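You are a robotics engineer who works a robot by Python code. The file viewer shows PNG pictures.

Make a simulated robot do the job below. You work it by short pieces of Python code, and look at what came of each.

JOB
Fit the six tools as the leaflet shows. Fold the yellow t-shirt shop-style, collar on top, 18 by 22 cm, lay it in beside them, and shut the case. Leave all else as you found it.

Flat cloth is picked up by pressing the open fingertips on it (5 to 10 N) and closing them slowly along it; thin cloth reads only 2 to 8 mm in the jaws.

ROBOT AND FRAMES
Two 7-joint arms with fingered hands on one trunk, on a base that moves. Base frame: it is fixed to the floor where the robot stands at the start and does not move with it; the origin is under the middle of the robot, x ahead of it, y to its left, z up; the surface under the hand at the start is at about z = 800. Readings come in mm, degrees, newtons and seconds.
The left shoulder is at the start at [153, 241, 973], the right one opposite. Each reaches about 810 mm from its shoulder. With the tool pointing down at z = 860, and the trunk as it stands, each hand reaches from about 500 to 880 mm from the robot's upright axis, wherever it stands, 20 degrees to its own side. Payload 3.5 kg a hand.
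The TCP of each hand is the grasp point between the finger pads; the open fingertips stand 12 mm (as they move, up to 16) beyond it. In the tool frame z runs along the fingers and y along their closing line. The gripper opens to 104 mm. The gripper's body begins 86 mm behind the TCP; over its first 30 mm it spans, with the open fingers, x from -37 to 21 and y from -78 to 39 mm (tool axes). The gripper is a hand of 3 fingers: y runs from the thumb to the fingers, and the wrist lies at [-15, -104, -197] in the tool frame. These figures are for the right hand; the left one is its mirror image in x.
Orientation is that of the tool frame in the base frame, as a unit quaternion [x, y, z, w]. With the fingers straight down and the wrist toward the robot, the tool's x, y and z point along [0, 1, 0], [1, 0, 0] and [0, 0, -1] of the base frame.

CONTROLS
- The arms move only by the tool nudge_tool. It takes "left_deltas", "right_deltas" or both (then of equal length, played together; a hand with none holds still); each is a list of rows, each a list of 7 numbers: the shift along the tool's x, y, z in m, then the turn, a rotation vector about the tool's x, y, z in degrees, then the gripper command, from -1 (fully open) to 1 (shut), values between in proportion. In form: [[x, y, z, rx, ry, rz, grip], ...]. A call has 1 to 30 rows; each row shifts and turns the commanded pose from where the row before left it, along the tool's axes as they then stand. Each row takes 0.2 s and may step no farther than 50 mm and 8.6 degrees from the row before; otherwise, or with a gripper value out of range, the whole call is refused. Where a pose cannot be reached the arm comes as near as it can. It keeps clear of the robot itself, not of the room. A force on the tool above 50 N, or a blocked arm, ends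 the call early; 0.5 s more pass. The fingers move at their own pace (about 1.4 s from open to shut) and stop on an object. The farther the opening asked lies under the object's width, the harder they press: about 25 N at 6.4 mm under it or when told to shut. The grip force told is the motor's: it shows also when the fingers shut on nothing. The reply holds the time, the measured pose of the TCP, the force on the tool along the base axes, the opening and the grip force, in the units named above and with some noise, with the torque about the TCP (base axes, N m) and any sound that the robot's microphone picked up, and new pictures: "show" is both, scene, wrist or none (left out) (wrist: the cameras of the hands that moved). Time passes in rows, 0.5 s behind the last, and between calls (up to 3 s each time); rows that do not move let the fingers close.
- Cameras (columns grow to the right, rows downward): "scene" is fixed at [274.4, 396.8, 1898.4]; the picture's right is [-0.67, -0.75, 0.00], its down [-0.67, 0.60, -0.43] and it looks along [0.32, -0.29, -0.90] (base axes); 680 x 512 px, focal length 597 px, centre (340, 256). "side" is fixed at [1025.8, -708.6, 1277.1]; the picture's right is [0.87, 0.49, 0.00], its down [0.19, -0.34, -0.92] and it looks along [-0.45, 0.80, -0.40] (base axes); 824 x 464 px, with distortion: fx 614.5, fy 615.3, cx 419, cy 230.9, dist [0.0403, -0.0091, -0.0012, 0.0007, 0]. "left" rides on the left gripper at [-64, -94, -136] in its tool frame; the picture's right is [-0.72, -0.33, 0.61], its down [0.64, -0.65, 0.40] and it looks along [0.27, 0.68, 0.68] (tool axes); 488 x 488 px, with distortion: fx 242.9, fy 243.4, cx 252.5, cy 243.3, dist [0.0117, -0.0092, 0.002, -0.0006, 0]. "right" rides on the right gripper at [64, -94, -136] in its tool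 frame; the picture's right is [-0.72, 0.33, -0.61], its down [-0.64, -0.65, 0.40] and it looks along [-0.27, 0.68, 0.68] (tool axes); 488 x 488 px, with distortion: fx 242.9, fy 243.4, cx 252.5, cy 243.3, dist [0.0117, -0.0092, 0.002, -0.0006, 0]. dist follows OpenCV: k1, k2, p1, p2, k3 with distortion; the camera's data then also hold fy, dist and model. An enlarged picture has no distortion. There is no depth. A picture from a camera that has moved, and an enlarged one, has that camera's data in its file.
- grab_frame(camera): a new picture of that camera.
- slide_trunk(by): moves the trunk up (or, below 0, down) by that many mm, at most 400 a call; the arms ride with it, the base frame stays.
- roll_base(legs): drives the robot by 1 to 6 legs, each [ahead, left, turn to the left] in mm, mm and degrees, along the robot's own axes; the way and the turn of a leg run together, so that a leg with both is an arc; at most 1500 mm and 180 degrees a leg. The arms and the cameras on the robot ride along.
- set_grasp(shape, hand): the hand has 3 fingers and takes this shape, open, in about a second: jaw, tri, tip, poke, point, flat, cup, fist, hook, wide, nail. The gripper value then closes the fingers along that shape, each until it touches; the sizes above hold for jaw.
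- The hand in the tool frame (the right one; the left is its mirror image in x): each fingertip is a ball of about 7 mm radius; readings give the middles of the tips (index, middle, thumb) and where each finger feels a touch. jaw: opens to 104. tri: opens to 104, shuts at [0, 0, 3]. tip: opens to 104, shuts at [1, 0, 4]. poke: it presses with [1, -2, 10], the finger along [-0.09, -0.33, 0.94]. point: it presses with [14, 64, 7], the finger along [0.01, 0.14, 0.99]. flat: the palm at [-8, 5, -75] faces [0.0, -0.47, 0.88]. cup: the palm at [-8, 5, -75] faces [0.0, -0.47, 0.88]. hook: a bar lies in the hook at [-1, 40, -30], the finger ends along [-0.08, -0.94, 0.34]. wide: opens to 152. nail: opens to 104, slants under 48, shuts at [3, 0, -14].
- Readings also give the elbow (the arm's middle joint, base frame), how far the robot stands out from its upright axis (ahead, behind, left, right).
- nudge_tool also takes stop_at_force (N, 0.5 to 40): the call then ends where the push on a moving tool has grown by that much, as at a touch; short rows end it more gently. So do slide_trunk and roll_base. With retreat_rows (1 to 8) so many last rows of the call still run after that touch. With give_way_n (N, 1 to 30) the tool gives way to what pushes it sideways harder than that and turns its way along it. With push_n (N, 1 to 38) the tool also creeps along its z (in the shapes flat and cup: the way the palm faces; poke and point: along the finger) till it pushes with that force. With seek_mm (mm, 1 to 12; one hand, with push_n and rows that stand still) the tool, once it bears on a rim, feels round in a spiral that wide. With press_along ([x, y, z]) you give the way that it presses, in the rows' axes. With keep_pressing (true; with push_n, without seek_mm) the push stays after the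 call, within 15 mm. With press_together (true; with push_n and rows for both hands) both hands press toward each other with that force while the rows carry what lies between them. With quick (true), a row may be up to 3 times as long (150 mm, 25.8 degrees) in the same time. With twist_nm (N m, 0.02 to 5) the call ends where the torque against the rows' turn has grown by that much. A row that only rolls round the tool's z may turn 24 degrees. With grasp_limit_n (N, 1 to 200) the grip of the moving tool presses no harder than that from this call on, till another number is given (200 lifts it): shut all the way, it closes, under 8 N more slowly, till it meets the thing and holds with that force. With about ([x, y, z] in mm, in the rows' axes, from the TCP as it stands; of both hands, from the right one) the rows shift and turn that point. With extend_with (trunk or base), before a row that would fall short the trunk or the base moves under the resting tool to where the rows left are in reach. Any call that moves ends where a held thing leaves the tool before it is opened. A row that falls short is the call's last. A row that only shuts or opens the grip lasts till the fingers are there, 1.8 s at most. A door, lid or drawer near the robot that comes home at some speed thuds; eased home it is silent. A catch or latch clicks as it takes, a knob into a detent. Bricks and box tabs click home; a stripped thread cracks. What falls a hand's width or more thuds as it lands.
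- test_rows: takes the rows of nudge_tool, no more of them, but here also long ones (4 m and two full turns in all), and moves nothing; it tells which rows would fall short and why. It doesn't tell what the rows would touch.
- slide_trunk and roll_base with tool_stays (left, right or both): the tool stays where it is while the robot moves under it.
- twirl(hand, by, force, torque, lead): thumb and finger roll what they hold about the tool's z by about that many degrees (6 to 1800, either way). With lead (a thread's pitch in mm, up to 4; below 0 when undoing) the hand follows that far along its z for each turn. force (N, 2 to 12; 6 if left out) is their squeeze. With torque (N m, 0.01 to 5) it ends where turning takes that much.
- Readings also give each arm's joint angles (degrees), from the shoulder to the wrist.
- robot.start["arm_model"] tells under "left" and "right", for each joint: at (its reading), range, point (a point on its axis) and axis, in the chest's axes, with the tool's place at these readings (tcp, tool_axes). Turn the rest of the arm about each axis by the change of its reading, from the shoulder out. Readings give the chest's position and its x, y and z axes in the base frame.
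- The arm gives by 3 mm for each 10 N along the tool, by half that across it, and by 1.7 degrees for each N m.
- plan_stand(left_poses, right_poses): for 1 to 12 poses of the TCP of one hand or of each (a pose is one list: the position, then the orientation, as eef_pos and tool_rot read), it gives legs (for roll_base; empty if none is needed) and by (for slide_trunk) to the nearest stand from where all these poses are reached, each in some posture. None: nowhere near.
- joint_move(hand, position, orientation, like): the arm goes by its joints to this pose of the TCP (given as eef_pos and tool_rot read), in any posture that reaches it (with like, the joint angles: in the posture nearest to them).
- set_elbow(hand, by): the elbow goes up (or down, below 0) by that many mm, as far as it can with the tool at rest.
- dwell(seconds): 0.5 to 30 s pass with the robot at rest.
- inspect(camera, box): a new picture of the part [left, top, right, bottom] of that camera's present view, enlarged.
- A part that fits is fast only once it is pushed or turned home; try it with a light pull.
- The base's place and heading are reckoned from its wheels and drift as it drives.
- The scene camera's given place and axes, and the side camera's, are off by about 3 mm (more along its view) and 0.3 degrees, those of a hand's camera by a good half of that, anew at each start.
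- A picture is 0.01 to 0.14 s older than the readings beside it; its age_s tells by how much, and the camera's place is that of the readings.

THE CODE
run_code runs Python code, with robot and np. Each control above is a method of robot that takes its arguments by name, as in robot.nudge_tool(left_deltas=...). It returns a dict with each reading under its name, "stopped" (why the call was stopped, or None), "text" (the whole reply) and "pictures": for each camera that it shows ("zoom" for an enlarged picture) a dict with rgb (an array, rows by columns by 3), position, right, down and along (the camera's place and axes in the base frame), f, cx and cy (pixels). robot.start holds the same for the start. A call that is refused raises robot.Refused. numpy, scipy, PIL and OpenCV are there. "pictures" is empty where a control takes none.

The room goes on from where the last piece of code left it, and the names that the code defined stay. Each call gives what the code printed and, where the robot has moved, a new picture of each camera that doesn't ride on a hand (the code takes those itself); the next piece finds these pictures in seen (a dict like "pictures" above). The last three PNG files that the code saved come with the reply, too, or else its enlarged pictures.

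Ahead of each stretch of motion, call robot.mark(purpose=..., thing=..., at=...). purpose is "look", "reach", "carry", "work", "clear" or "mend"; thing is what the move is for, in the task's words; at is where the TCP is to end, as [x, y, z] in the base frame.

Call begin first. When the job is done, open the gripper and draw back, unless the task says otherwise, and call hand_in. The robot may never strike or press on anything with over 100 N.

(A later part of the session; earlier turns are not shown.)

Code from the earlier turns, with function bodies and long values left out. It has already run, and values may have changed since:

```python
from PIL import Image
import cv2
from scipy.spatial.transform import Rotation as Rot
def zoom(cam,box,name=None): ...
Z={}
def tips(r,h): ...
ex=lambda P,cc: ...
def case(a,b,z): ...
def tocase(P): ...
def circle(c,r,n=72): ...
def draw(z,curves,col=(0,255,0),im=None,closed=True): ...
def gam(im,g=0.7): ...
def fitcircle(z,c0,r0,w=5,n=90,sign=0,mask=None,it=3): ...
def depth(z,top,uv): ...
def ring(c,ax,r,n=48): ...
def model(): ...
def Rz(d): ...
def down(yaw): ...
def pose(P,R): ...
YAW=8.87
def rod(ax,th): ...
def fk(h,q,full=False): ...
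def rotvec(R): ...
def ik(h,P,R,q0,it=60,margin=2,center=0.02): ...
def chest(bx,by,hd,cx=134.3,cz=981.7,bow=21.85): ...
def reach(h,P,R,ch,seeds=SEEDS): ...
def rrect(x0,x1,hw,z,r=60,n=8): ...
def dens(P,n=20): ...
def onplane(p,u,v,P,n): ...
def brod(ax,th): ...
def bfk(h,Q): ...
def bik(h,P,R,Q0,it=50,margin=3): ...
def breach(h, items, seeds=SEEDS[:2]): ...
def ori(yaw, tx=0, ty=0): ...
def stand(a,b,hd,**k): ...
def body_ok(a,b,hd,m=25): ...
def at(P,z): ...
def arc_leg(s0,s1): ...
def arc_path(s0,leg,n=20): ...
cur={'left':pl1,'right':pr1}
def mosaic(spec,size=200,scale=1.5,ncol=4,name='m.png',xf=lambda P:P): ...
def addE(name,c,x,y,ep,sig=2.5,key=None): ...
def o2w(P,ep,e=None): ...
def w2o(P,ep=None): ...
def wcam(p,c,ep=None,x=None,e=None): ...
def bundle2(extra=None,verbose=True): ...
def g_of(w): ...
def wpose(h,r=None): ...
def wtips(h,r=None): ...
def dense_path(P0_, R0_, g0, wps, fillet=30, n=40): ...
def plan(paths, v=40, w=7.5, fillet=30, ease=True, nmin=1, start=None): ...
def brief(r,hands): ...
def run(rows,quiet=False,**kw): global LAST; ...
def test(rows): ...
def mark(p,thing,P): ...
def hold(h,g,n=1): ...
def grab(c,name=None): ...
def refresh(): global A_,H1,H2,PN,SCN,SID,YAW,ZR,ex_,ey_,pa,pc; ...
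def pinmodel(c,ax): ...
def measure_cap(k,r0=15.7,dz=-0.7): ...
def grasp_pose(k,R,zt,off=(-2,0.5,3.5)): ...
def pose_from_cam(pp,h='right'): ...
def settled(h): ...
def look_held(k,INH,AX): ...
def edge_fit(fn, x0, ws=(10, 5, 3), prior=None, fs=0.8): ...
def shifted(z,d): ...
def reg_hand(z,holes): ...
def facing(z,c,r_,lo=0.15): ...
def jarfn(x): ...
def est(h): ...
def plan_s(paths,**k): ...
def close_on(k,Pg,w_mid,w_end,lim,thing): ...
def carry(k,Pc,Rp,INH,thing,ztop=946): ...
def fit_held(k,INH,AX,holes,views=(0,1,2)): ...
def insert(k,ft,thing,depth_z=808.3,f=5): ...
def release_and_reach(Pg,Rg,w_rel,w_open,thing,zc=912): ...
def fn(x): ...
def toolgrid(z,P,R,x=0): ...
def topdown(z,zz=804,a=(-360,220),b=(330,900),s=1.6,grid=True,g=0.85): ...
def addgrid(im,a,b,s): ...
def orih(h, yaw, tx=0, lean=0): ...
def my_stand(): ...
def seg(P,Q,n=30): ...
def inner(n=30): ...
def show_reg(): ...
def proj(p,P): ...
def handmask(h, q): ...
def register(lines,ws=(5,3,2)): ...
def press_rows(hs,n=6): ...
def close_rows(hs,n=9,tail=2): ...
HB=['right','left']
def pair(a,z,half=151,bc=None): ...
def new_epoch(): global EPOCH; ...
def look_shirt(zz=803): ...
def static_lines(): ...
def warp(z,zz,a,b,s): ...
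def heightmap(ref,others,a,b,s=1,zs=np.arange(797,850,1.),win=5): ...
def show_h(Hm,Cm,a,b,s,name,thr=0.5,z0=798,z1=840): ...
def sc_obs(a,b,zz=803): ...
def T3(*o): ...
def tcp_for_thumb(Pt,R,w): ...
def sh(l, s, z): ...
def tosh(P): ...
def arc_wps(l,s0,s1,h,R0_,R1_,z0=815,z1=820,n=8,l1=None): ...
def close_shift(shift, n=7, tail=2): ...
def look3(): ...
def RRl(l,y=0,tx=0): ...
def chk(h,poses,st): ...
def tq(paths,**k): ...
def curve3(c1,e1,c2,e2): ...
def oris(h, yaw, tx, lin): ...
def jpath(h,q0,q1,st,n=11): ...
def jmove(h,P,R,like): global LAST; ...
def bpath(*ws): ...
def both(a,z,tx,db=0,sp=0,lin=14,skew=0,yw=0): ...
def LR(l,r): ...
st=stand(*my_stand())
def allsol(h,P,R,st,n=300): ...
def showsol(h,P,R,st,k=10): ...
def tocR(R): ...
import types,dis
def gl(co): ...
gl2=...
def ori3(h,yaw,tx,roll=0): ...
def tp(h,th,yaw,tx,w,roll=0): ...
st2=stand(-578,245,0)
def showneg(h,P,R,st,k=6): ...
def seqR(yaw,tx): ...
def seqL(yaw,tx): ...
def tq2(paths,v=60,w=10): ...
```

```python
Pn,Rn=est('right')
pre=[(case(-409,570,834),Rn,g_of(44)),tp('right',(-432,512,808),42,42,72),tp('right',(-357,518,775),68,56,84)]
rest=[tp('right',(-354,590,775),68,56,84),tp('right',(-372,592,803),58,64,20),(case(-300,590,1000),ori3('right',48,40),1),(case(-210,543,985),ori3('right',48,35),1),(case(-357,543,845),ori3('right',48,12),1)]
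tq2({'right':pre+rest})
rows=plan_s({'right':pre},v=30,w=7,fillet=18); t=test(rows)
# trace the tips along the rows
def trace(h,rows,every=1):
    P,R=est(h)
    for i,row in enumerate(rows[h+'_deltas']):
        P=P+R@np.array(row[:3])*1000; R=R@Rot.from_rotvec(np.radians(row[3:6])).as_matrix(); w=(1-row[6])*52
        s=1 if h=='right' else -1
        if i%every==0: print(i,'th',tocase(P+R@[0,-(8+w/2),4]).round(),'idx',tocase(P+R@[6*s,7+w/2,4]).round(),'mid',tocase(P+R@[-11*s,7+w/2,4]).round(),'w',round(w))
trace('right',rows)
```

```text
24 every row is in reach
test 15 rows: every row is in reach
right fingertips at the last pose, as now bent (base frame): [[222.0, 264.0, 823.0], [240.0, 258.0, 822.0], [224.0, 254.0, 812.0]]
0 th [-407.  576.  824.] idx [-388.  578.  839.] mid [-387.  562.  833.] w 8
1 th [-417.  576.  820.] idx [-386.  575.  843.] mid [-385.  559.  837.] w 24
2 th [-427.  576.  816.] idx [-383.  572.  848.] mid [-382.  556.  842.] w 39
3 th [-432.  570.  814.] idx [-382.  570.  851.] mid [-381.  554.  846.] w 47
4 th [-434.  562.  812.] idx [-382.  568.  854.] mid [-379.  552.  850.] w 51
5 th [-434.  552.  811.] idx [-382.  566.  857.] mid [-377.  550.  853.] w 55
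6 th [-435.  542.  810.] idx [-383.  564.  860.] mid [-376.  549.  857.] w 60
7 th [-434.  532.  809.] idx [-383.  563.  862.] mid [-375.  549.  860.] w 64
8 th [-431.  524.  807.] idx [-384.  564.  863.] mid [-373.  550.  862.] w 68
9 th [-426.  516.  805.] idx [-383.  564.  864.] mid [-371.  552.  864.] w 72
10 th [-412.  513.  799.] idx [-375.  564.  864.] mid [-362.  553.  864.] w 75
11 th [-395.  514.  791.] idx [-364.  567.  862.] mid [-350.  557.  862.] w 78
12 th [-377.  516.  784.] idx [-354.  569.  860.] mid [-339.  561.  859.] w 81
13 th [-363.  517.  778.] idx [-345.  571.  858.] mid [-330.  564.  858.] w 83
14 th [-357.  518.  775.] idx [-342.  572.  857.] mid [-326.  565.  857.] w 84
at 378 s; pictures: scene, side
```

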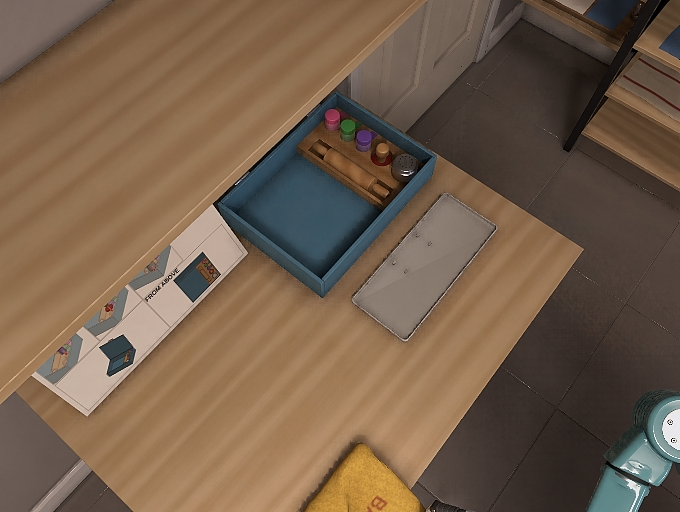

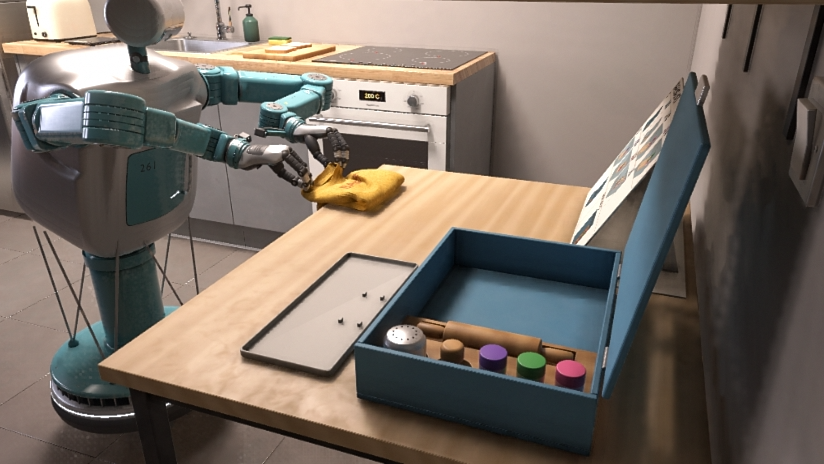

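```python
mark('reach','yellow t-shirt',pre[-1][0])
r=run(rows); brief(r,['left'])
def look4(lbox=[230,160,488,380],rbox=None,sbox=[250,150,430,260]):
    grab('left'); grab('right')
    Z['l']=wcam(zoom('left',lbox),'left'); Z['r']=wcam(zoom('right',rbox) if rbox else cur['right'],'right')
    Z['s']=wcam(zoom('side',sbox,'zs.png'),'side')
    Image.fromarray(np.hstack([gam(Z['l']['rgb'],0.8),gam(Z['r']['rgb'],0.8)])).save('z0.png')
look4()
```

```text
rows 15
right W [241.1 255.4 817.6] case [-347.8  541.8  817.6] yaw 68.2 z [ 0.307  0.772 -0.557] F [-0.5, -0.2, 0.8] T [0.0, 0.0, 0.02] w 84.9 gf 0.0 
   tips [[6.3, 49.0, 3.9], [-10.4, 49.0, 3.9], [0.7, -49.8, 2.7]] q [63.9, 35.1, -40.1, 89.9, -52.2, 36.5, 108.7] elb [-658.8  199.4  792.1]
  t 381.9 stopped: None ["right joints allow a turn about the tool's z of: [30.0, -360.0]"]
left W [170.3 413.4 833.3] case [-393.4  708.8  833.3] yaw 11.9 z [ 0.583 -0.299 -0.755] F [0.2, -0.4, 0.0] T [0.02, -0.01, 0.0] w 3.5 gf 10.9 
   tips [[-5.4, 8.6, 4.1], [11.1, 7.9, 3.9], [-1.3, -5.2, 2.3]] q [102.8, 47.5, -92.3, 136.1, 4.5, -80.7, 110.1] elb [-627.4 1043.4  931.3]
  t 381.9 stopped: None ["right joints allow a turn about the tool's z of: [30.0, -360.0]"]
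at 382 s; pictures: scene, side, zs.png, z0.png
```

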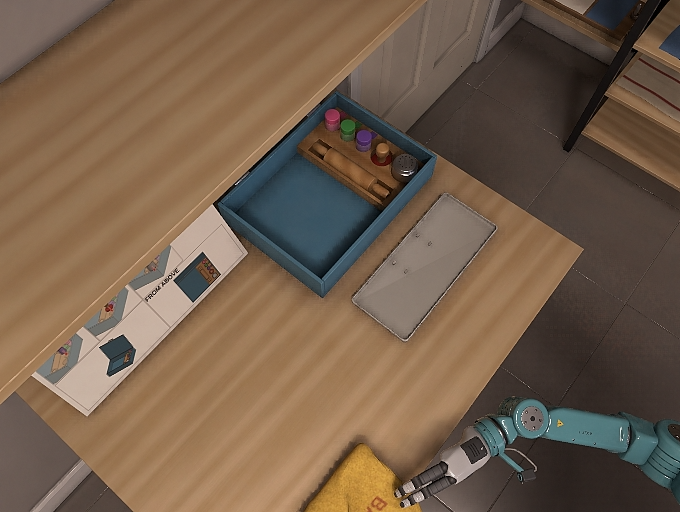

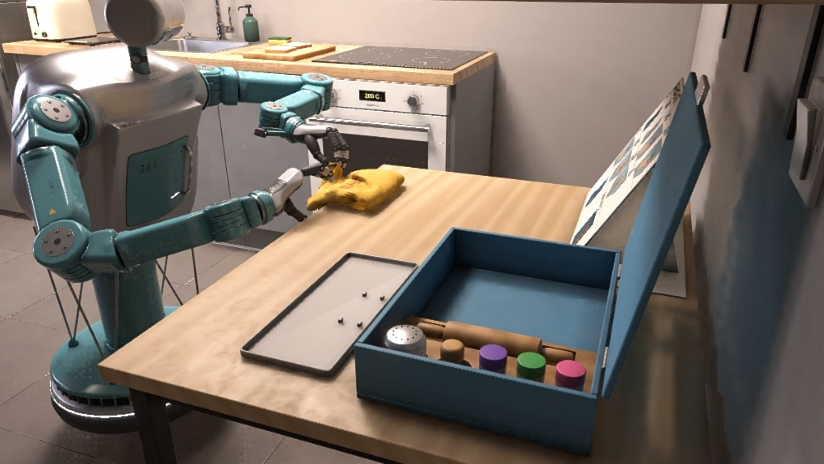

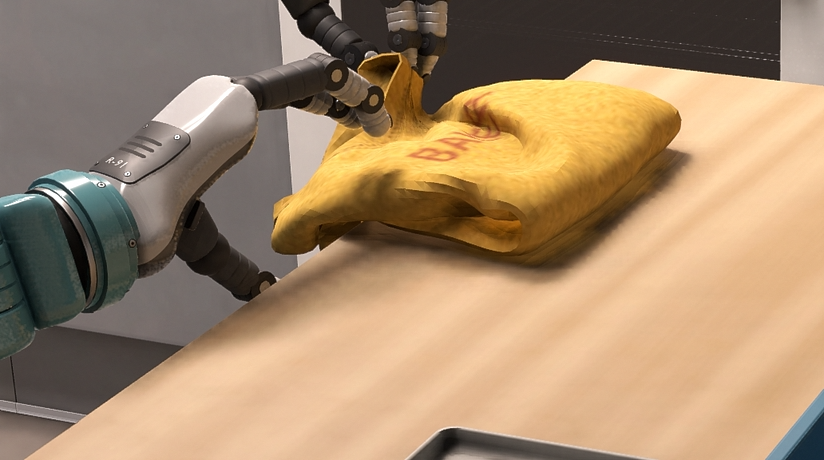

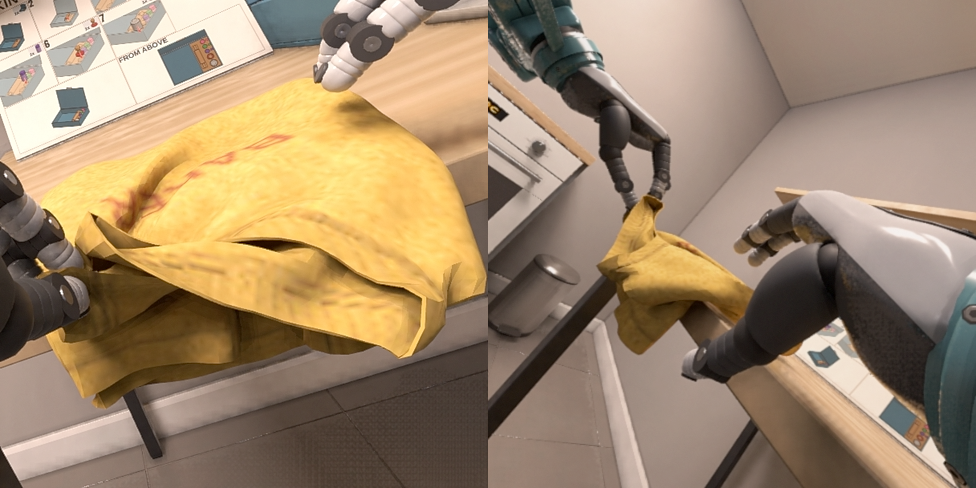

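```python
zr=wcam(zoom('right',[90,190,290,390]),'right'); zl=wcam(zoom('left',[330,200,488,358]),'left')
def ov(z,pts,col=(0,255,0),im=None):
    im=np.ascontiguousarray(gam(z['rgb'],0.75) if im is None else im)
    for p in pts:
        u,v=np.ravel(proj(z,case(*p)))[:2]; cv2.circle(im,(int(u),int(v)),3,col,-1)
    return im
edge=[(-342,b,800.5) for b in range(480,800,20)]
pth=[(-354,b,775) for b in range(520,600,10)]
im1=ov(zr,pth,im=ov(zr,edge,(0,0,255))); im2=ov(zl,pth,im=ov(zl,edge,(0,0,255)))
Image.fromarray(np.hstack([im2,im1])).save('z0.png')
print([tocase(p) for p in wtips('right')], tocase(zr['position']))
```

```text
[array([-342.3,  572.5,  856.1]), array([-326.8,  566.3,  856.1]), array([-357.9,  518.4,  774.7])] [-470.1  410.2  815.3]
at 382 s; pictures: z0.png
```

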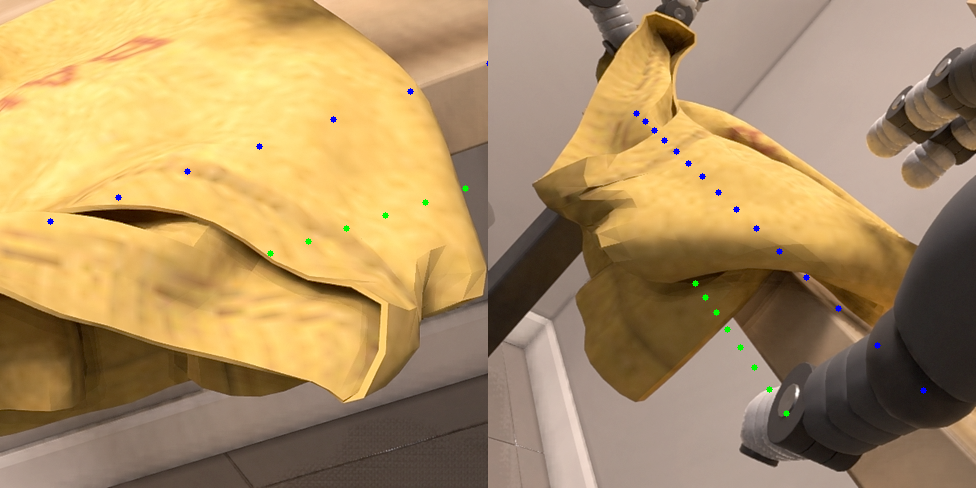

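```python
def onb(z,u,v,b):
    o=np.array(z['position']); d=np.array(z['along'])+np.array(z['right'])*(u-z['cx'])/z['f']+np.array(z['down'])*(v-z['cy'])/z['f']
    oc=tocase(o); dc=Rz(-YAW)@d; return (oc+dc*(b-oc[1])/dc[1]).round(1)
for u,v in [(152,400),(200,356),(245,315),(280,277)]: print('crease',onb(zr,u,v,571))
for u,v in [(115,268),(160,282),(210,281),(270,268)]: print('top half low edge',onb(zr,u,v,548))
print('table top edge',onb(zr,310,275,545),onb(zr,480,440,480))
print('collar R corner',T3((zl,347,402),(zr,46,183)))
print('shoulder corner',T3((zl,423,318),(zr,97,232)),T3((zl,485,296),(zr,118,268)))
```

```text
crease [-354.9  571.   741.9]
crease [-351.2  571.   759.4]
crease [-347.5  571.   776.7]
crease [-346.   571.   792.5]
top half low edge [-403.6  548.   776.8]
top half low edge [-392.  548.  779.]
top half low edge [-380.9  548.   785.2]
top half low edge [-368.5  548.   796.3]
table top edge [-358.1  545.   801.2] [-348.   480.   800.3]
collar R corner (array([-410.4,  607. ,  773. ]), [0.6, 0.6])
shoulder corner (array([-397.7,  581.8,  775. ]), [1.7, 1.7]) (array([-393.4,  566.6,  772.9]), [1.1, 1.1])
at 382 s; pictures: none, as the robot has not moved
```

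```python
def ona(z,u,v,a):
    o=np.array(z['position']); d=np.array(z['along'])+np.array(z['right'])*(u-z['cx'])/z['f']+np.array(z['down'])*(v-z['cy'])/z['f']
    oc=tocase(o); dc=Rz(-YAW)@d; return (oc+dc*(a-oc[0])/dc[0]).round(1)
zr2=wcam(zoom('right',[130,270,370,488]),'right'); zs2=wcam(zoom('side',[255,180,345,240]),'side'); zs3=wcam(zoom('side',[80,330,260,464]),'side')
Image.fromarray(gam(zr2['rgb'],0.7)).save('a1.png'); Image.fromarray(gam(zs2['rgb'],0.7)).save('a2.png'); Image.fromarray(gam(zs3['rgb'],0.6)).save('a3.png')
print(HB)
```

```text
['right', 'left']
at 382 s; pictures: a1.png, a2.png, a3.png
```

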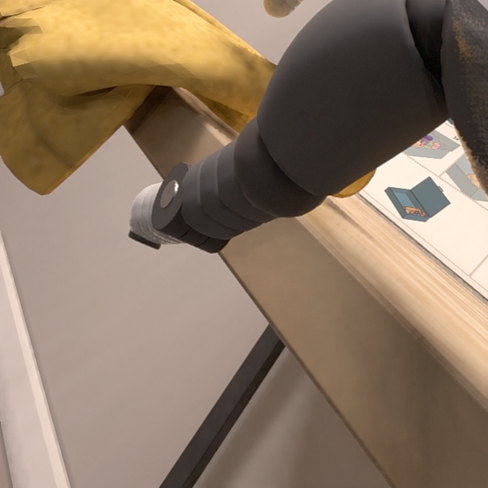

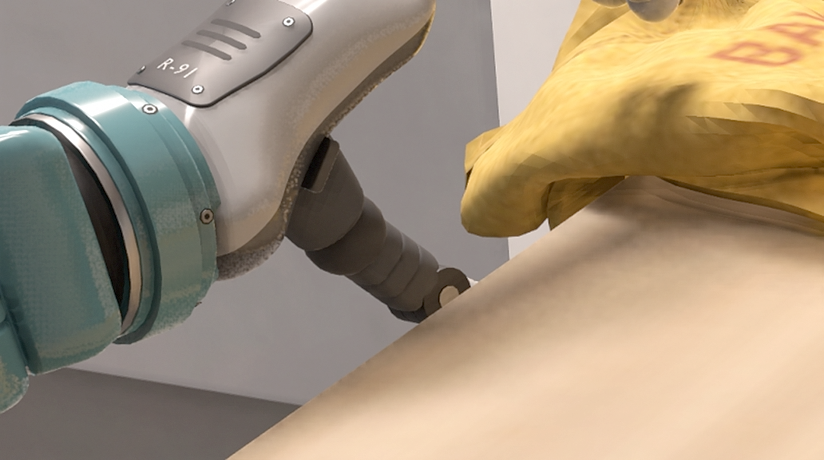

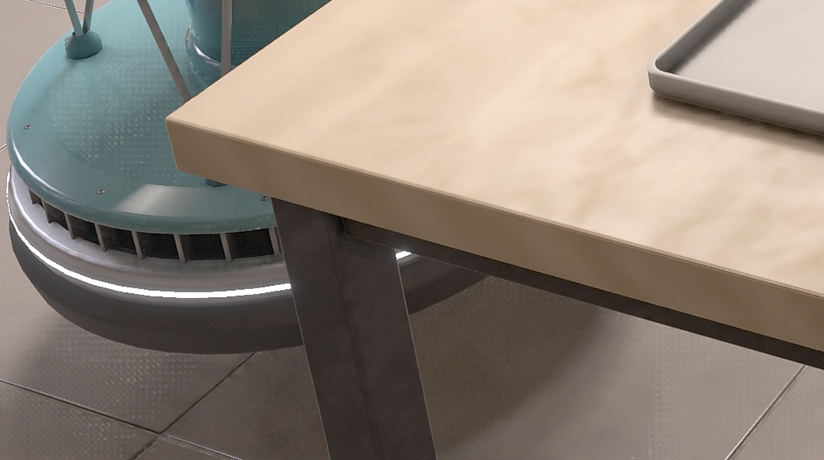

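```python
print('corner',onb(zs3,166,119,-50),onb(zs3,178,171,-50),'leg',onb(zs3,272,198,-30),onb(zs3,272,198,-10))
for a in(-342,-340):
    print(a,'top',ona(zr2,168,88,a),ona(zr2,300,222,a),ona(zr2,486,418,a),'bottom',ona(zr2,123,126,a),ona(zr2,222,256,a),ona(zr2,390,486,a))
Pn,Rn=est('right')
def intool(c): return (Rn.T@(case(*c)-Pn)).round(1)
for nm,uv1,uv2 in [('distal joint',(183,205),(444,294)),('mid joint',(268,172),(352,245)),('base',(345,95),(315,205))]:
    c,e=T3((zr2,*uv1),(zs2,*uv2)); print(nm,c,e,intool(c))
print('tip px',proj(zr2,wtips('right')[2]),proj(zs2,wtips('right')[2]))
print('hem crease',onb(zr2,45,193,571),onb(zr2,123,126,571),onb(zr2,160,87,571),'| side',T3((zr2,160,87),(zs2,625,178)))
```

```text
corner [-346.8  -50.   795. ] [-347.3  -50.   770.8] leg [-325.6  -30.   749.5] [-349.7  -10.   728.5]
-342 top [-342.   569.4  797.1] [-342.   488.7  797. ] [-342.   434.7  796.1] bottom [-342.   576.8  774.3] [-342.   502.8  775.1] [-342.   442.2  774.7]
-340 top [-340.   571.9  796.8] [-340.   489.9  796.7] [-340.   435.1  795.8] bottom [-340.   579.4  773.6] [-340.   504.2  774.4] [-340.   442.7  774. ]
distal joint [-366.3  504.4  783.1] [0.6, 0.6] [  3.3 -51.6 -15.3]
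mid joint [-378.1  479.7  805.3] [0.5, 0.5] [  5.1 -48.4 -50.3]
base [-382.7  470.1  823.9] [3.5, 3.5] [  5.8 -38.8 -69.5]
tip px [[160.9908691 205.7383311]] [[498.60577879 310.57849592]]
hem crease [-355.2  571.   742.1] [-346.5  571.   775.7] [-344.2  571.   795.5] | side (array([-344.9,  570.4,  796.2]), [0.6, 0.6])
at 382 s; pictures: none, as the robot has not moved
```

```python
def handpts(h,P,R,w):
    s=1 if h=='right' else -1; f=w/84
    L_=[((0,-(8+w/2),3),7.2),((0,-(8+w/2)-2-8*(1-f),-15),9),((0,-48+14*(1-f),-48),12),((0,-39,-70),16)]
    L_+=[((x*s,y,z),0) for x in(-37,21) for y in(-78,-60,-45,-30,-15,10,39) for z in(-86,-116)]
    L_+=[((-15*s,-66,-147),42),((-15*s,-104,-197),45),((64*s,-94,-136),22)]
    return np.array([tocase(P+R@np.array(p)) for p,_ in L_]),np.array([r for _,r in L_])
def slab(c):
    d=np.stack([-342-c[:,0],np.maximum(775-c[:,2],c[:,2]-800.5),c[:,1]-866],1); return np.where((d>0).any(1),np.linalg.norm(np.maximum(d,0),axis=1),d.max(1))
def trace(h,rows,every=1):
    P,R=est(h); s=1 if h=='right' else -1
    for i,row in enumerate(rows[h+'_deltas']):
        P=P+R@np.array(row[:3])*1000; R=R@Rot.from_rotvec(np.radians(row[3:6])).as_matrix(); w=(1-row[6])*52
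        c,rad=handpts(h,P,R,w); d=slab(c)-rad
        if i%every==0: print(i,'th',tocase(P+R@[0,-(8+w/2),4]).round(),'idx',tocase(P+R@[6*s,7+w/2,4]).round(),'w',round(w),'clear thumb %.1f body %.1f'%(d[:4].min(),d[4:].min()))
ent=[tp('right',(-352,540,760),58,74,86),tp('right',(-330,562,758),52,80,86),tp('right',(-327,589,758),51,80,86)]
up=[tp('right',(-353,590,763),52,78,80),tp('right',(-367,591,778),53,72,55),tp('right',(-373,592,799),54,66,20)]
rest=[(case(-300,590,1000),ori3('right',48,40),1),(case(-210,543,985),ori3('right',48,35),1),(case(-357,543,845),ori3('right',48,12),1)]
tq2({'right':ent+up+rest})
rows=plan_s({'right':ent},v=14,w=5,fillet=10); t=test(rows); trace('right',rows)
```

```text
16 every row is in reach
test 10 rows: every row is in reach
right fingertips at the last pose, as now bent (base frame): [[243.0, 323.0, 857.0], [258.0, 314.0, 857.0], [239.0, 304.0, 759.0]]
0 th [-357.  521.  772.] idx [-342.  572.  856.] w 84 clear thumb 7.9 body 16.2
1 th [-356.  526.  769.] idx [-342.  571.  857.] w 85 clear thumb 8.1 body 16.4
2 th [-355.  530.  766.] idx [-342.  570.  857.] w 85 clear thumb 8.7 body 18.3
3 th [-353.  535.  763.] idx [-342.  568.  857.] w 86 clear thumb 9.3 body 20.1
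4 th [-351.  540.  761.] idx [-342.  567.  858.] w 86 clear thumb 9.7 body 21.2
5 th [-341.  551.  759.] idx [-333.  573.  857.] w 86 clear thumb 7.9 body 16.5
6 th [-332.  562.  758.] idx [-326.  580.  858.] w 86 clear thumb 6.4 body 12.8
7 th [-329.  575.  758.] idx [-322.  592.  858.] w 86 clear thumb 6.5 body 10.5
8 th [-328.  585.  758.] idx [-321.  602.  858.] w 86 clear thumb 6.1 body 10.0
9 th [-327.  589.  758.] idx [-321.  606.  858.] w 86 clear thumb 5.7 body 9.7
at 382 s; pictures: scene, side
```

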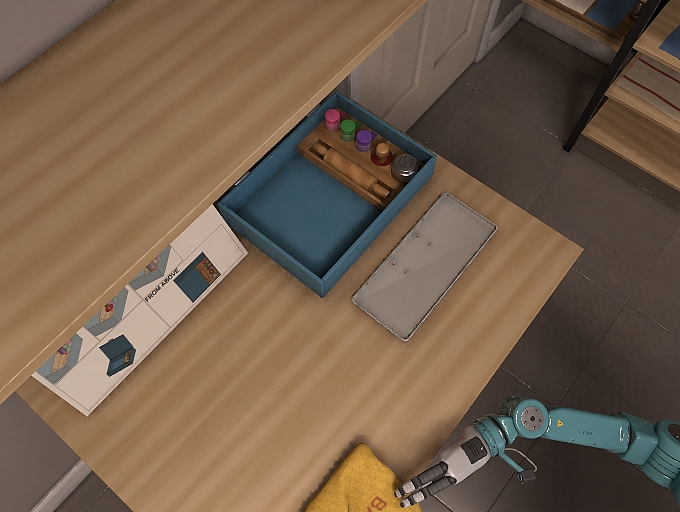

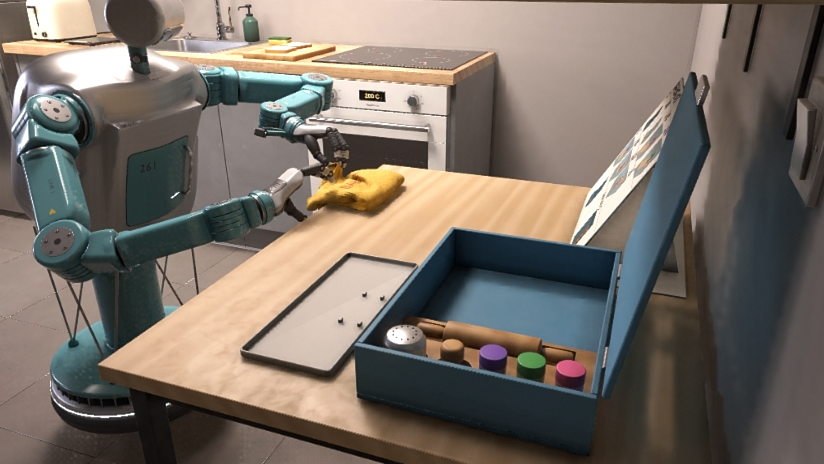

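```python
ent=[tp('right',(-352,540,761),60,74,86),tp('right',(-335,562,759),56,79,86),tp('right',(-334,578,759),56,79,86),tp('right',(-337,591,759),57,79,86)]
rows=plan_s({'right':ent},v=12,w=5,fillet=8); t=test(rows); trace('right',rows)
if 'every row' in t['text']:
    mark('reach','yellow t-shirt',ent[-1][0])
    r=run(rows,stop_at_force=6)
    print([tocase(p) for p in wtips('right')])
    look4(rbox=[80,150,340,410])
```

```text
test 10 rows: every row is in reach
right fingertips at the last pose, as now bent (base frame): [[232.0, 325.0, 858.0], [247.0, 318.0, 858.0], [229.0, 304.0, 761.0]]
0 th [-356.  522.  772.] idx [-342.  572.  856.] w 84 clear thumb 7.8 body 15.9
1 th [-356.  527.  768.] idx [-342.  571.  857.] w 85 clear thumb 7.9 body 15.6
2 th [-354.  532.  765.] idx [-342.  569.  858.] w 85 clear thumb 8.4 body 16.7
3 th [-352.  537.  763.] idx [-343.  568.  858.] w 86 clear thumb 8.9 body 18.5
4 th [-348.  545.  760.] idx [-340.  570.  858.] w 86 clear thumb 8.6 body 16.9
5 th [-340.  555.  760.] idx [-333.  577.  858.] w 86 clear thumb 6.6 body 12.2
6 th [-335.  567.  759.] idx [-329.  586.  858.] w 86 clear thumb 5.5 body 9.4
7 th [-334.  578.  759.] idx [-329.  598.  858.] w 86 clear thumb 5.5 body 9.0
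8 th [-336.  587.  759.] idx [-330.  606.  858.] w 86 clear thumb 5.9 body 9.5
9 th [-337.  591.  759.] idx [-332.  610.  858.] w 86 clear thumb 6.2 body 9.9
rows 10
right W [246.3 308.8 810.3] case [-334.4  593.8  810.3] yaw 56.1 z [ 0.537  0.821 -0.192] F [0.7, 0.1, -1.0] T [-0.02, -0.03, 0.01] w 86.5 gf 0.0 
   tips [[5.9, 49.6, 3.5], [-10.4, 49.0, 3.9], [0.2, -51.1, 3.8]] q [46.8, 10.6, -23.1, 83.8, -44.0, 35.3, 75.1] elb [-697.9  314.   709.2]
  t 385.4 stopped: None ["right joints allow a turn about the tool's z of: [220.0, -230.0]"]
[array([-332.2,  607.8,  858.3]), array([-318.4,  599.1,  857.6]), array([-338. ,  588.9,  759.4])]
at 385 s; pictures: scene, side, zs.png, z0.png
```

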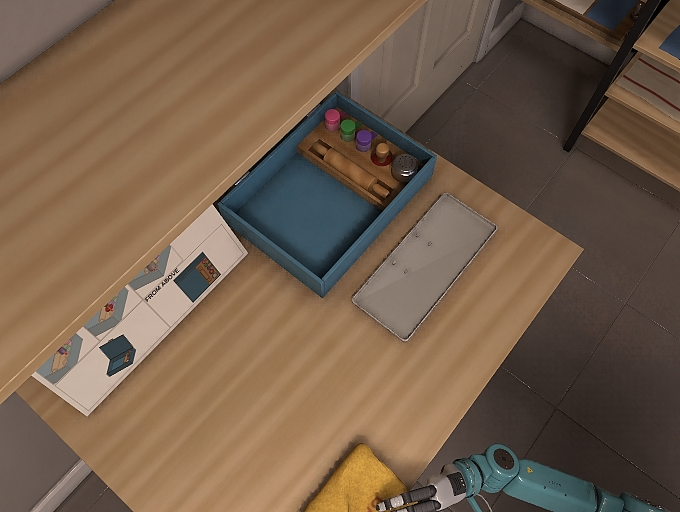

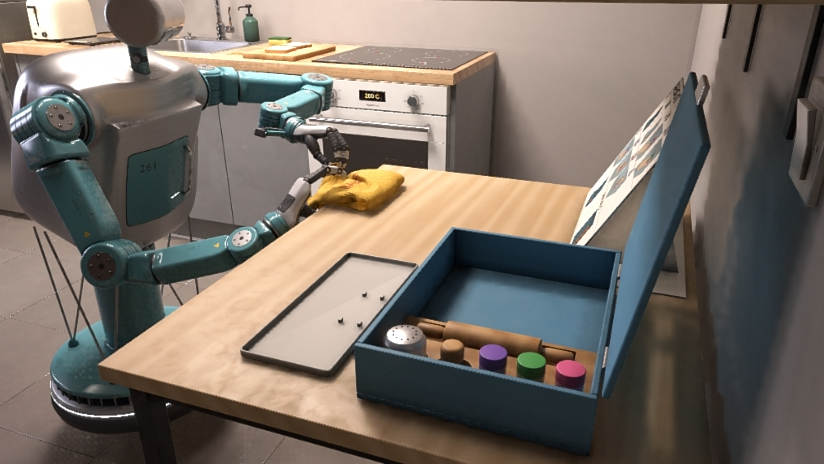

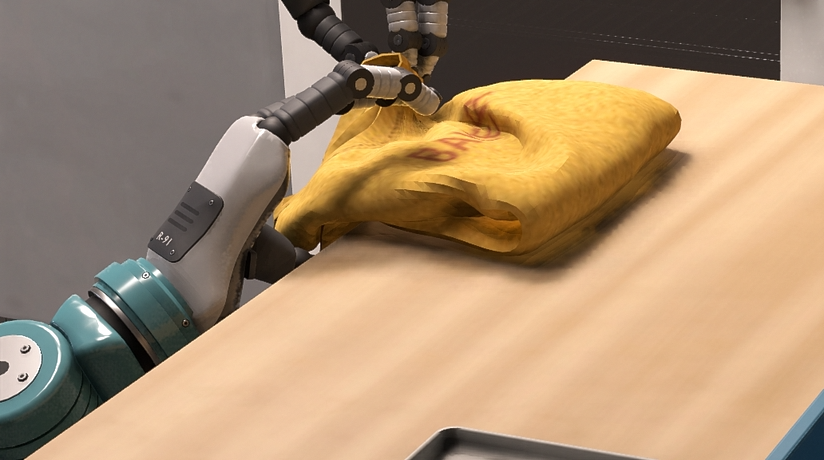

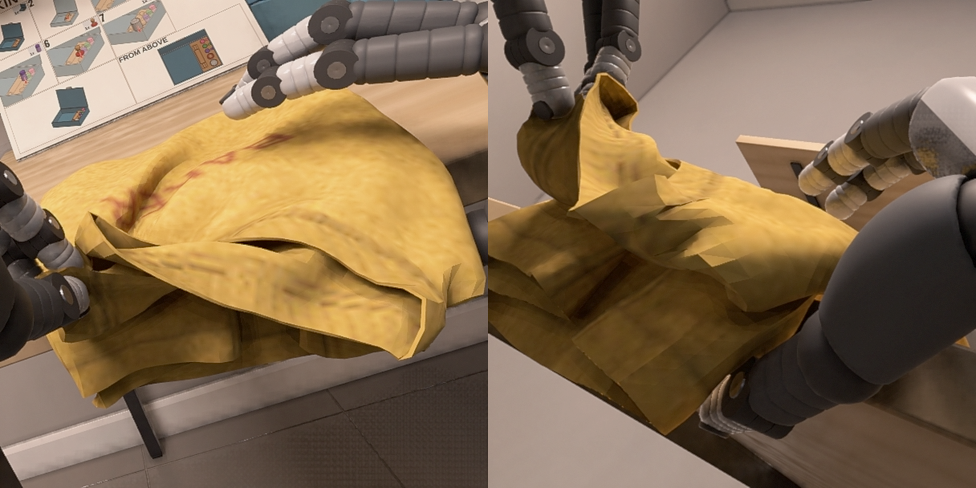

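```python
up=[tp('right',(-358,590,764),56,78,82),tp('right',(-371,591,779),55,73,62),tp('right',(-375,593,797),54,68,26),tp('right',(-375,594,804),54,66,0)]
rows=plan_s({'right':up},v=9,w=4,fillet=8)
rows['right_deltas']+=[[0,0,0,0,0,0,1.]]*2
t=test(rows); trace('right',rows)
if 'every row' in t['text']:
    mark('reach','yellow t-shirt',up[-1][0])
    r=run(rows)
    print([tocase(p) for p in wtips('right')])
    look4(rbox=[80,150,340,410])
```

```text
test 12 rows: every row is in reach
right fingertips at the last pose, as now bent (base frame): [[196.0, 327.0, 857.0], [211.0, 319.0, 856.0], [183.0, 287.0, 765.0]]
0 th [-341.  590.  760.] idx [-335.  609.  859.] w 85 clear thumb 7.0 body 14.5
1 th [-349.  590.  762.] idx [-343.  610.  859.] w 84 clear thumb 7.7 body 23.1
2 th [-357.  590.  764.] idx [-351.  610.  859.] w 82 clear thumb 11.8 body 31.5
3 th [-366.  590.  772.] idx [-358.  612.  855.] w 71 clear thumb 16.9 body 41.2
4 th [-372.  591.  781.] idx [-364.  612.  850.] w 58 clear thumb 22.9 body 49.5
5 th [-373.  592.  788.] idx [-367.  611.  844.] w 44 clear thumb 24.6 body 53.4
6 th [-374.  592.  795.] idx [-370.  609.  836.] w 30 clear thumb 25.7 body 56.6
7 th [-375.  593.  800.] idx [-373.  606.  828.] w 16 clear thumb 26.4 body 59.0
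8 th [-375.  594.  803.] idx [-375.  604.  821.] w 5 clear thumb 26.5 body 59.8
9 th [-375.  594.  804.] idx [-376.  602.  818.] w 0 clear thumb 26.5 body 60.1
10 th [-375.  594.  804.] idx [-376.  602.  818.] w 0 clear thumb 26.5 body 60.1
11 th [-375.  594.  804.] idx [-376.  602.  818.] w 0 clear thumb 26.5 body 60.1
rows 12
right W [205.  302.4 812.9] case [-376.2  593.8  812.9] yaw 53.9 z [ 0.54   0.738 -0.406] F [-0.5, 1.1, 0.0] T [-0.01, -0.04, -0.01] w 0.1 gf 14.0 
   tips [[5.6, 2.1, 3.5], [-12.0, 3.8, 5.3], [0.5, -16.0, 3.6]] q [52.4, 31.7, -44.4, 105.6, -52.8, 6.4, 98.6] elb [-695.3  214.3  749.2]
  t 388.3 stopped: None ['left_mean force: [0.23, -0.49, 0.1]', 'right_mean force: [0.01, 0.22, 0.24]', "right joints allow a turn about the tool's z of: [180.0, -260.0]"]
[array([-378.3,  600.4,  813.4]), array([-362.7,  591.9,  814.2]), array([-378.4,  591.5,  796.8])]
at 389 s; pictures: scene, side, zs.png, z0.png
```

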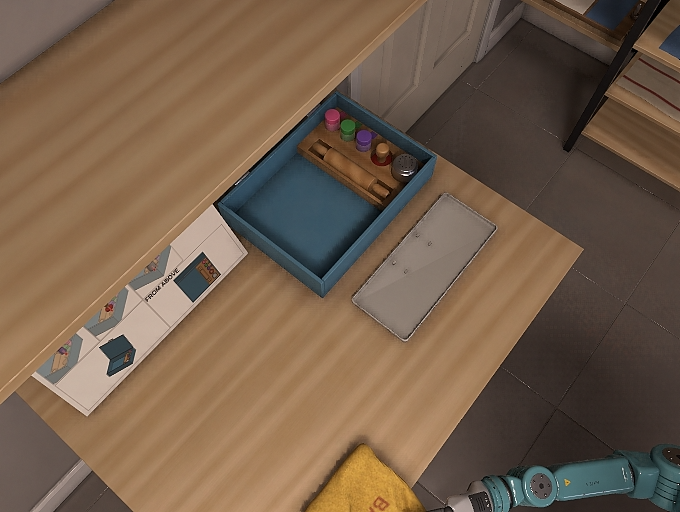

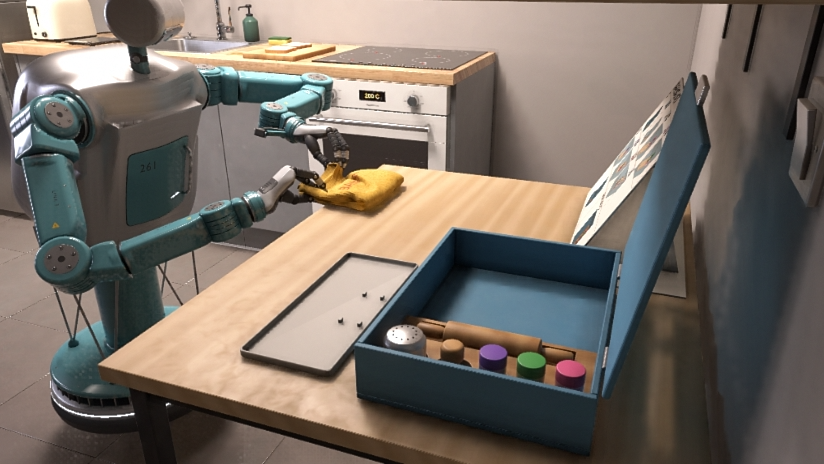

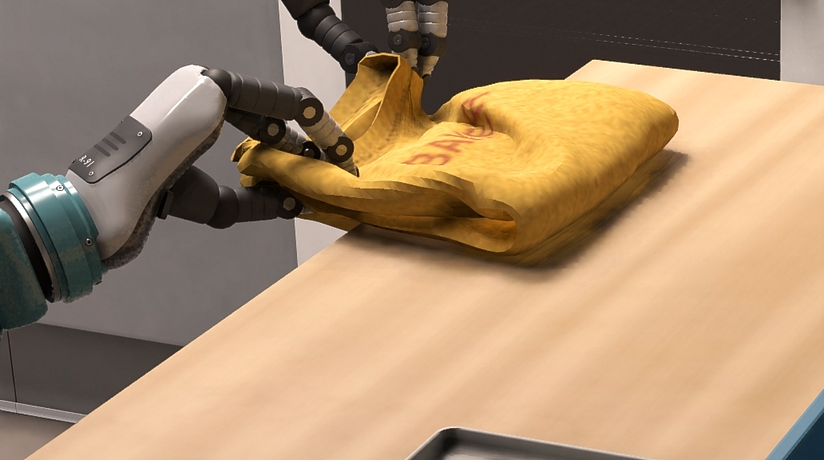

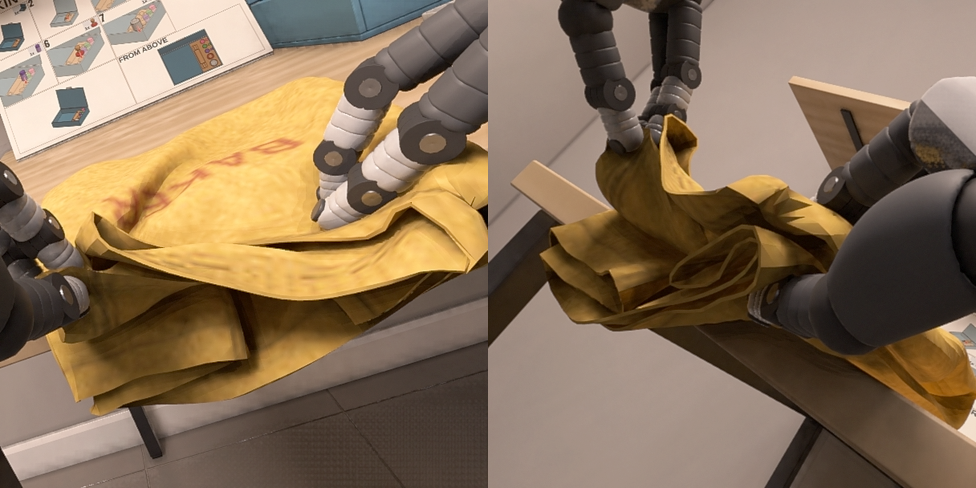

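```python
zr=wcam(zoom('right',[160,250,290,380]),'right'); Image.fromarray(gam(zr['rgb'],0.6)).save('a1.png')
zr2=wcam(zoom('right',[95,195,225,325]),'right'); zl2=wcam(zoom('left',[235,250,365,380]),'left')
Image.fromarray(np.hstack([gam(zl2['rgb'],0.65),gam(zr2['rgb'],0.65)])).save('a2.png')
```

```text
at 389 s; pictures: a1.png, a2.png
```

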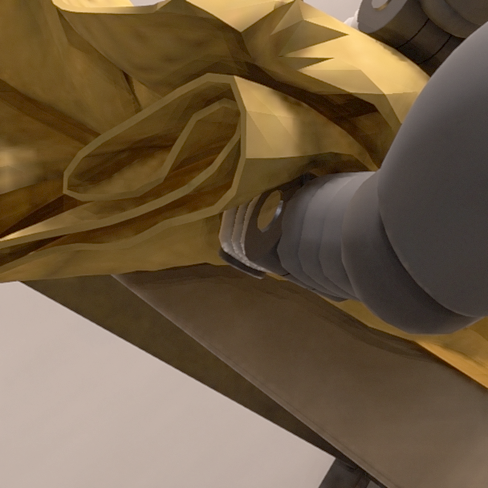

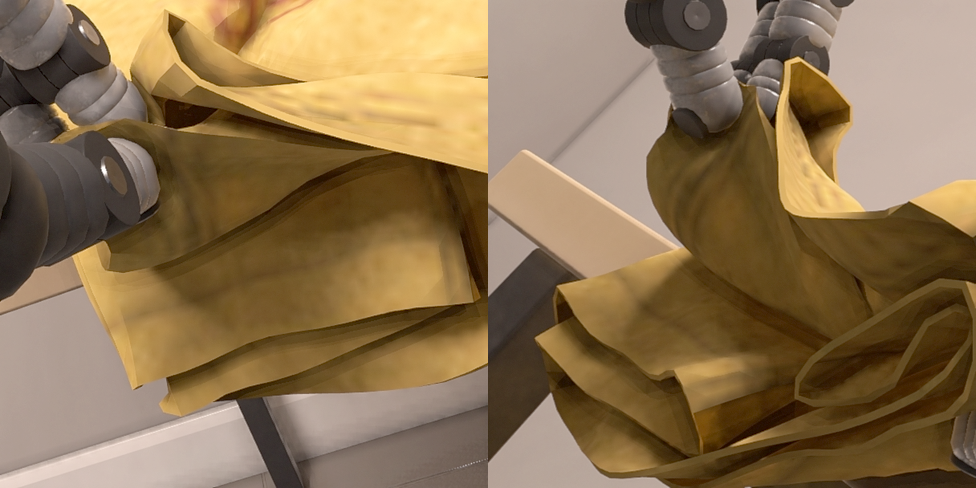

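```python
for nm,l,r in [('L flap outer',(136,388),(69,286)),('L bottom outer',(163,405),(49,341)),('L flap inner',(474,303),(186,371)),('L shoulder low',(104,268),(168,205)),('collar tip',(166,11),(302,58))]:
    print(nm,T3((zl2,*l),(zr2,*r)))
print('crease at table edge',onb(zl2,80,262,728),ona(zl2,80,262,-342),ona(zr2,186,252,-342))
print('R hem corner',T3((zr,218,75),(Z['l'],440,272)))
print(ona(zr,20,281,-322),ona(zr,335,455,-322),ona(zr,118,277,-342))
print([tocase(p) for p in wtips('left')])
```

```text
L flap outer (array([-378.2,  726.2,  770.3]), [0.7, 0.7])
L bottom outer (array([-371.8,  724.6,  757.6]), [1.7, 1.7])
L flap inner (array([-391.7,  652.6,  773.9]), [2.3, 2.3])
L shoulder low (array([-376.4,  721.2,  800.5]), [0.6, 0.6])
collar tip (array([-395. ,  688. ,  850.2]), [6.9, 6.9])
crease at table edge [-367.1  728.   799. ] [-342.   735.7  784.5] [-342.   750.1  795.2]
R hem corner (array([-416.,  592.,  807.]), [2.0, 2.0])
[-322.   682.9  756.8] [-322.   581.3  770.8] [-342.   640.9  773.4]
[array([-384.2,  704. ,  836.8]), array([-384.3,  719.4,  830.9]), array([-396.3,  706. ,  829.1])]
at 389 s; pictures: none, as the robot has not moved
```

```python
Pn,Rn=est('left')
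pre=[(case(-403,709,832),Rn,1),(case(-414,711,833),Rn,g_of(44)),tp('left',(-436,778,808),42,44,72),tp('left',(-358,770,768),62,68,84)]
entL=[tp('left',(-335,735,760),56,79,86),tp('left',(-337,706,760),57,79,86)]
upL=[tp('left',(-358,706,764),56,78,82),tp('left',(-375,703,804),54,66,0)]
restL=[(case(-300,705,1000),ori3('left',48,40),1),(case(-210,705,985),ori3('left',48,35),1),(case(-300,720,845),ori3('left',48,12),1)]
tq2({'left':pre+entL+upL+restL})
r0=plan_s({'left':pre[:1]},v=5,w=7,ease=False)
rows=plan({'left':pre[1:]},v=30,w=7,fillet=18,start={'left':pre[0][:2]})
rows={'left_deltas':r0['left_deltas']+rows['left_deltas']}
t=test(rows); trace('left',rows)
if 'every row' in t['text']:
    mark('reach','yellow t-shirt',pre[-1][0])
    r=run(rows); brief(r,['right'])
    look4(lbox=[170,150,430,410],rbox=[80,190,280,390])
```

```text
26 every row is in reach
test 17 rows: every row is in reach
left fingertips at the last pose, as now bent (base frame): [[188.0, 459.0, 820.0], [202.0, 470.0, 820.0], [188.0, 468.0, 809.0]]
0 th [-402.  706.  825.] idx [-391.  703.  836.] w 0 clear thumb 59.1 body 129.3
1 th [-407.  706.  824.] idx [-395.  703.  835.] w 0 clear thumb 63.0 body 131.3
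2 th [-413.  706.  822.] idx [-394.  704.  838.] w 8 clear thumb 67.6 body 132.8
3 th [-423.  706.  818.] idx [-392.  706.  842.] w 24 clear thumb 76.3 body 135.4
4 th [-432.  706.  814.] idx [-388.  709.  847.] w 39 clear thumb 84.6 body 137.6
5 th [-437.  712.  812.] idx [-388.  712.  851.] w 47 clear thumb 89.3 body 139.2
6 th [-438.  723.  811.] idx [-388.  716.  854.] w 51 clear thumb 90.4 body 140.0
7 th [-439.  734.  810.] idx [-388.  720.  858.] w 56 clear thumb 91.0 body 140.8
8 th [-439.  746.  810.] idx [-388.  723.  861.] w 60 clear thumb 90.9 body 140.0
9 th [-438.  758.  808.] idx [-389.  726.  864.] w 65 clear thumb 89.8 body 139.3
10 th [-435.  768.  807.] idx [-390.  727.  865.] w 69 clear thumb 86.6 body 135.0
11 th [-428.  776.  804.] idx [-387.  729.  867.] w 73 clear thumb 79.3 body 125.2
12 th [-413.  777.  796.] idx [-379.  731.  866.] w 76 clear thumb 64.2 body 103.1
13 th [-396.  775.  786.] idx [-368.  732.  864.] w 78 clear thumb 47.0 body 77.7
14 th [-378.  773.  778.] idx [-358.  733.  862.] w 81 clear thumb 29.5 body 51.9
15 th [-364.  771.  771.] idx [-349.  734.  861.] w 83 clear thumb 15.7 body 31.4
16 th [-358.  770.  768.] idx [-346.  734.  860.] w 84 clear thumb 10.5 body 22.4
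rows 17
left W [205.4 468.3 814.5] case [-350.3  757.7  814.5] yaw -62.0 z [ 0.438 -0.816 -0.376] F [-0.1, 0.2, -0.4] T [-0.02, -0.01, 0.02] w 84.4 gf 0.0 
   tips [[-5.7, 48.9, 3.8], [11.1, 48.4, 3.8], [-0.1, -49.3, 3.3]] q [50.0, 40.6, -26.0, 87.3, -29.9, 43.7, 85.8] elb [-715.6 1023.3  774.4]
  t 393.0 stopped: None ["left joints allow a turn about the tool's z of: [360.0, -200.0]"]
right W [204.9 302.4 813. ] case [-376.3  593.8  813. ] yaw 54.2 z [ 0.538  0.738 -0.406] F [-0.9, -0.4, -0.6] T [0.02, 0.0, 0.01] w 0.1 gf 24.8 
   tips [[7.1, 2.5, 4.4], [-14.1, 4.1, 4.6], [0.9, -13.5, 4.1]] q [52.4, 31.7, -44.4, 105.7, -52.8, 6.4, 98.6] elb [-696.9  215.2  750.5]
  t 393.0 stopped: None ["left joints allow a turn about the tool's z of: [360.0, -200.0]"]
at 393 s; pictures: scene, side, zs.png, z0.png
```

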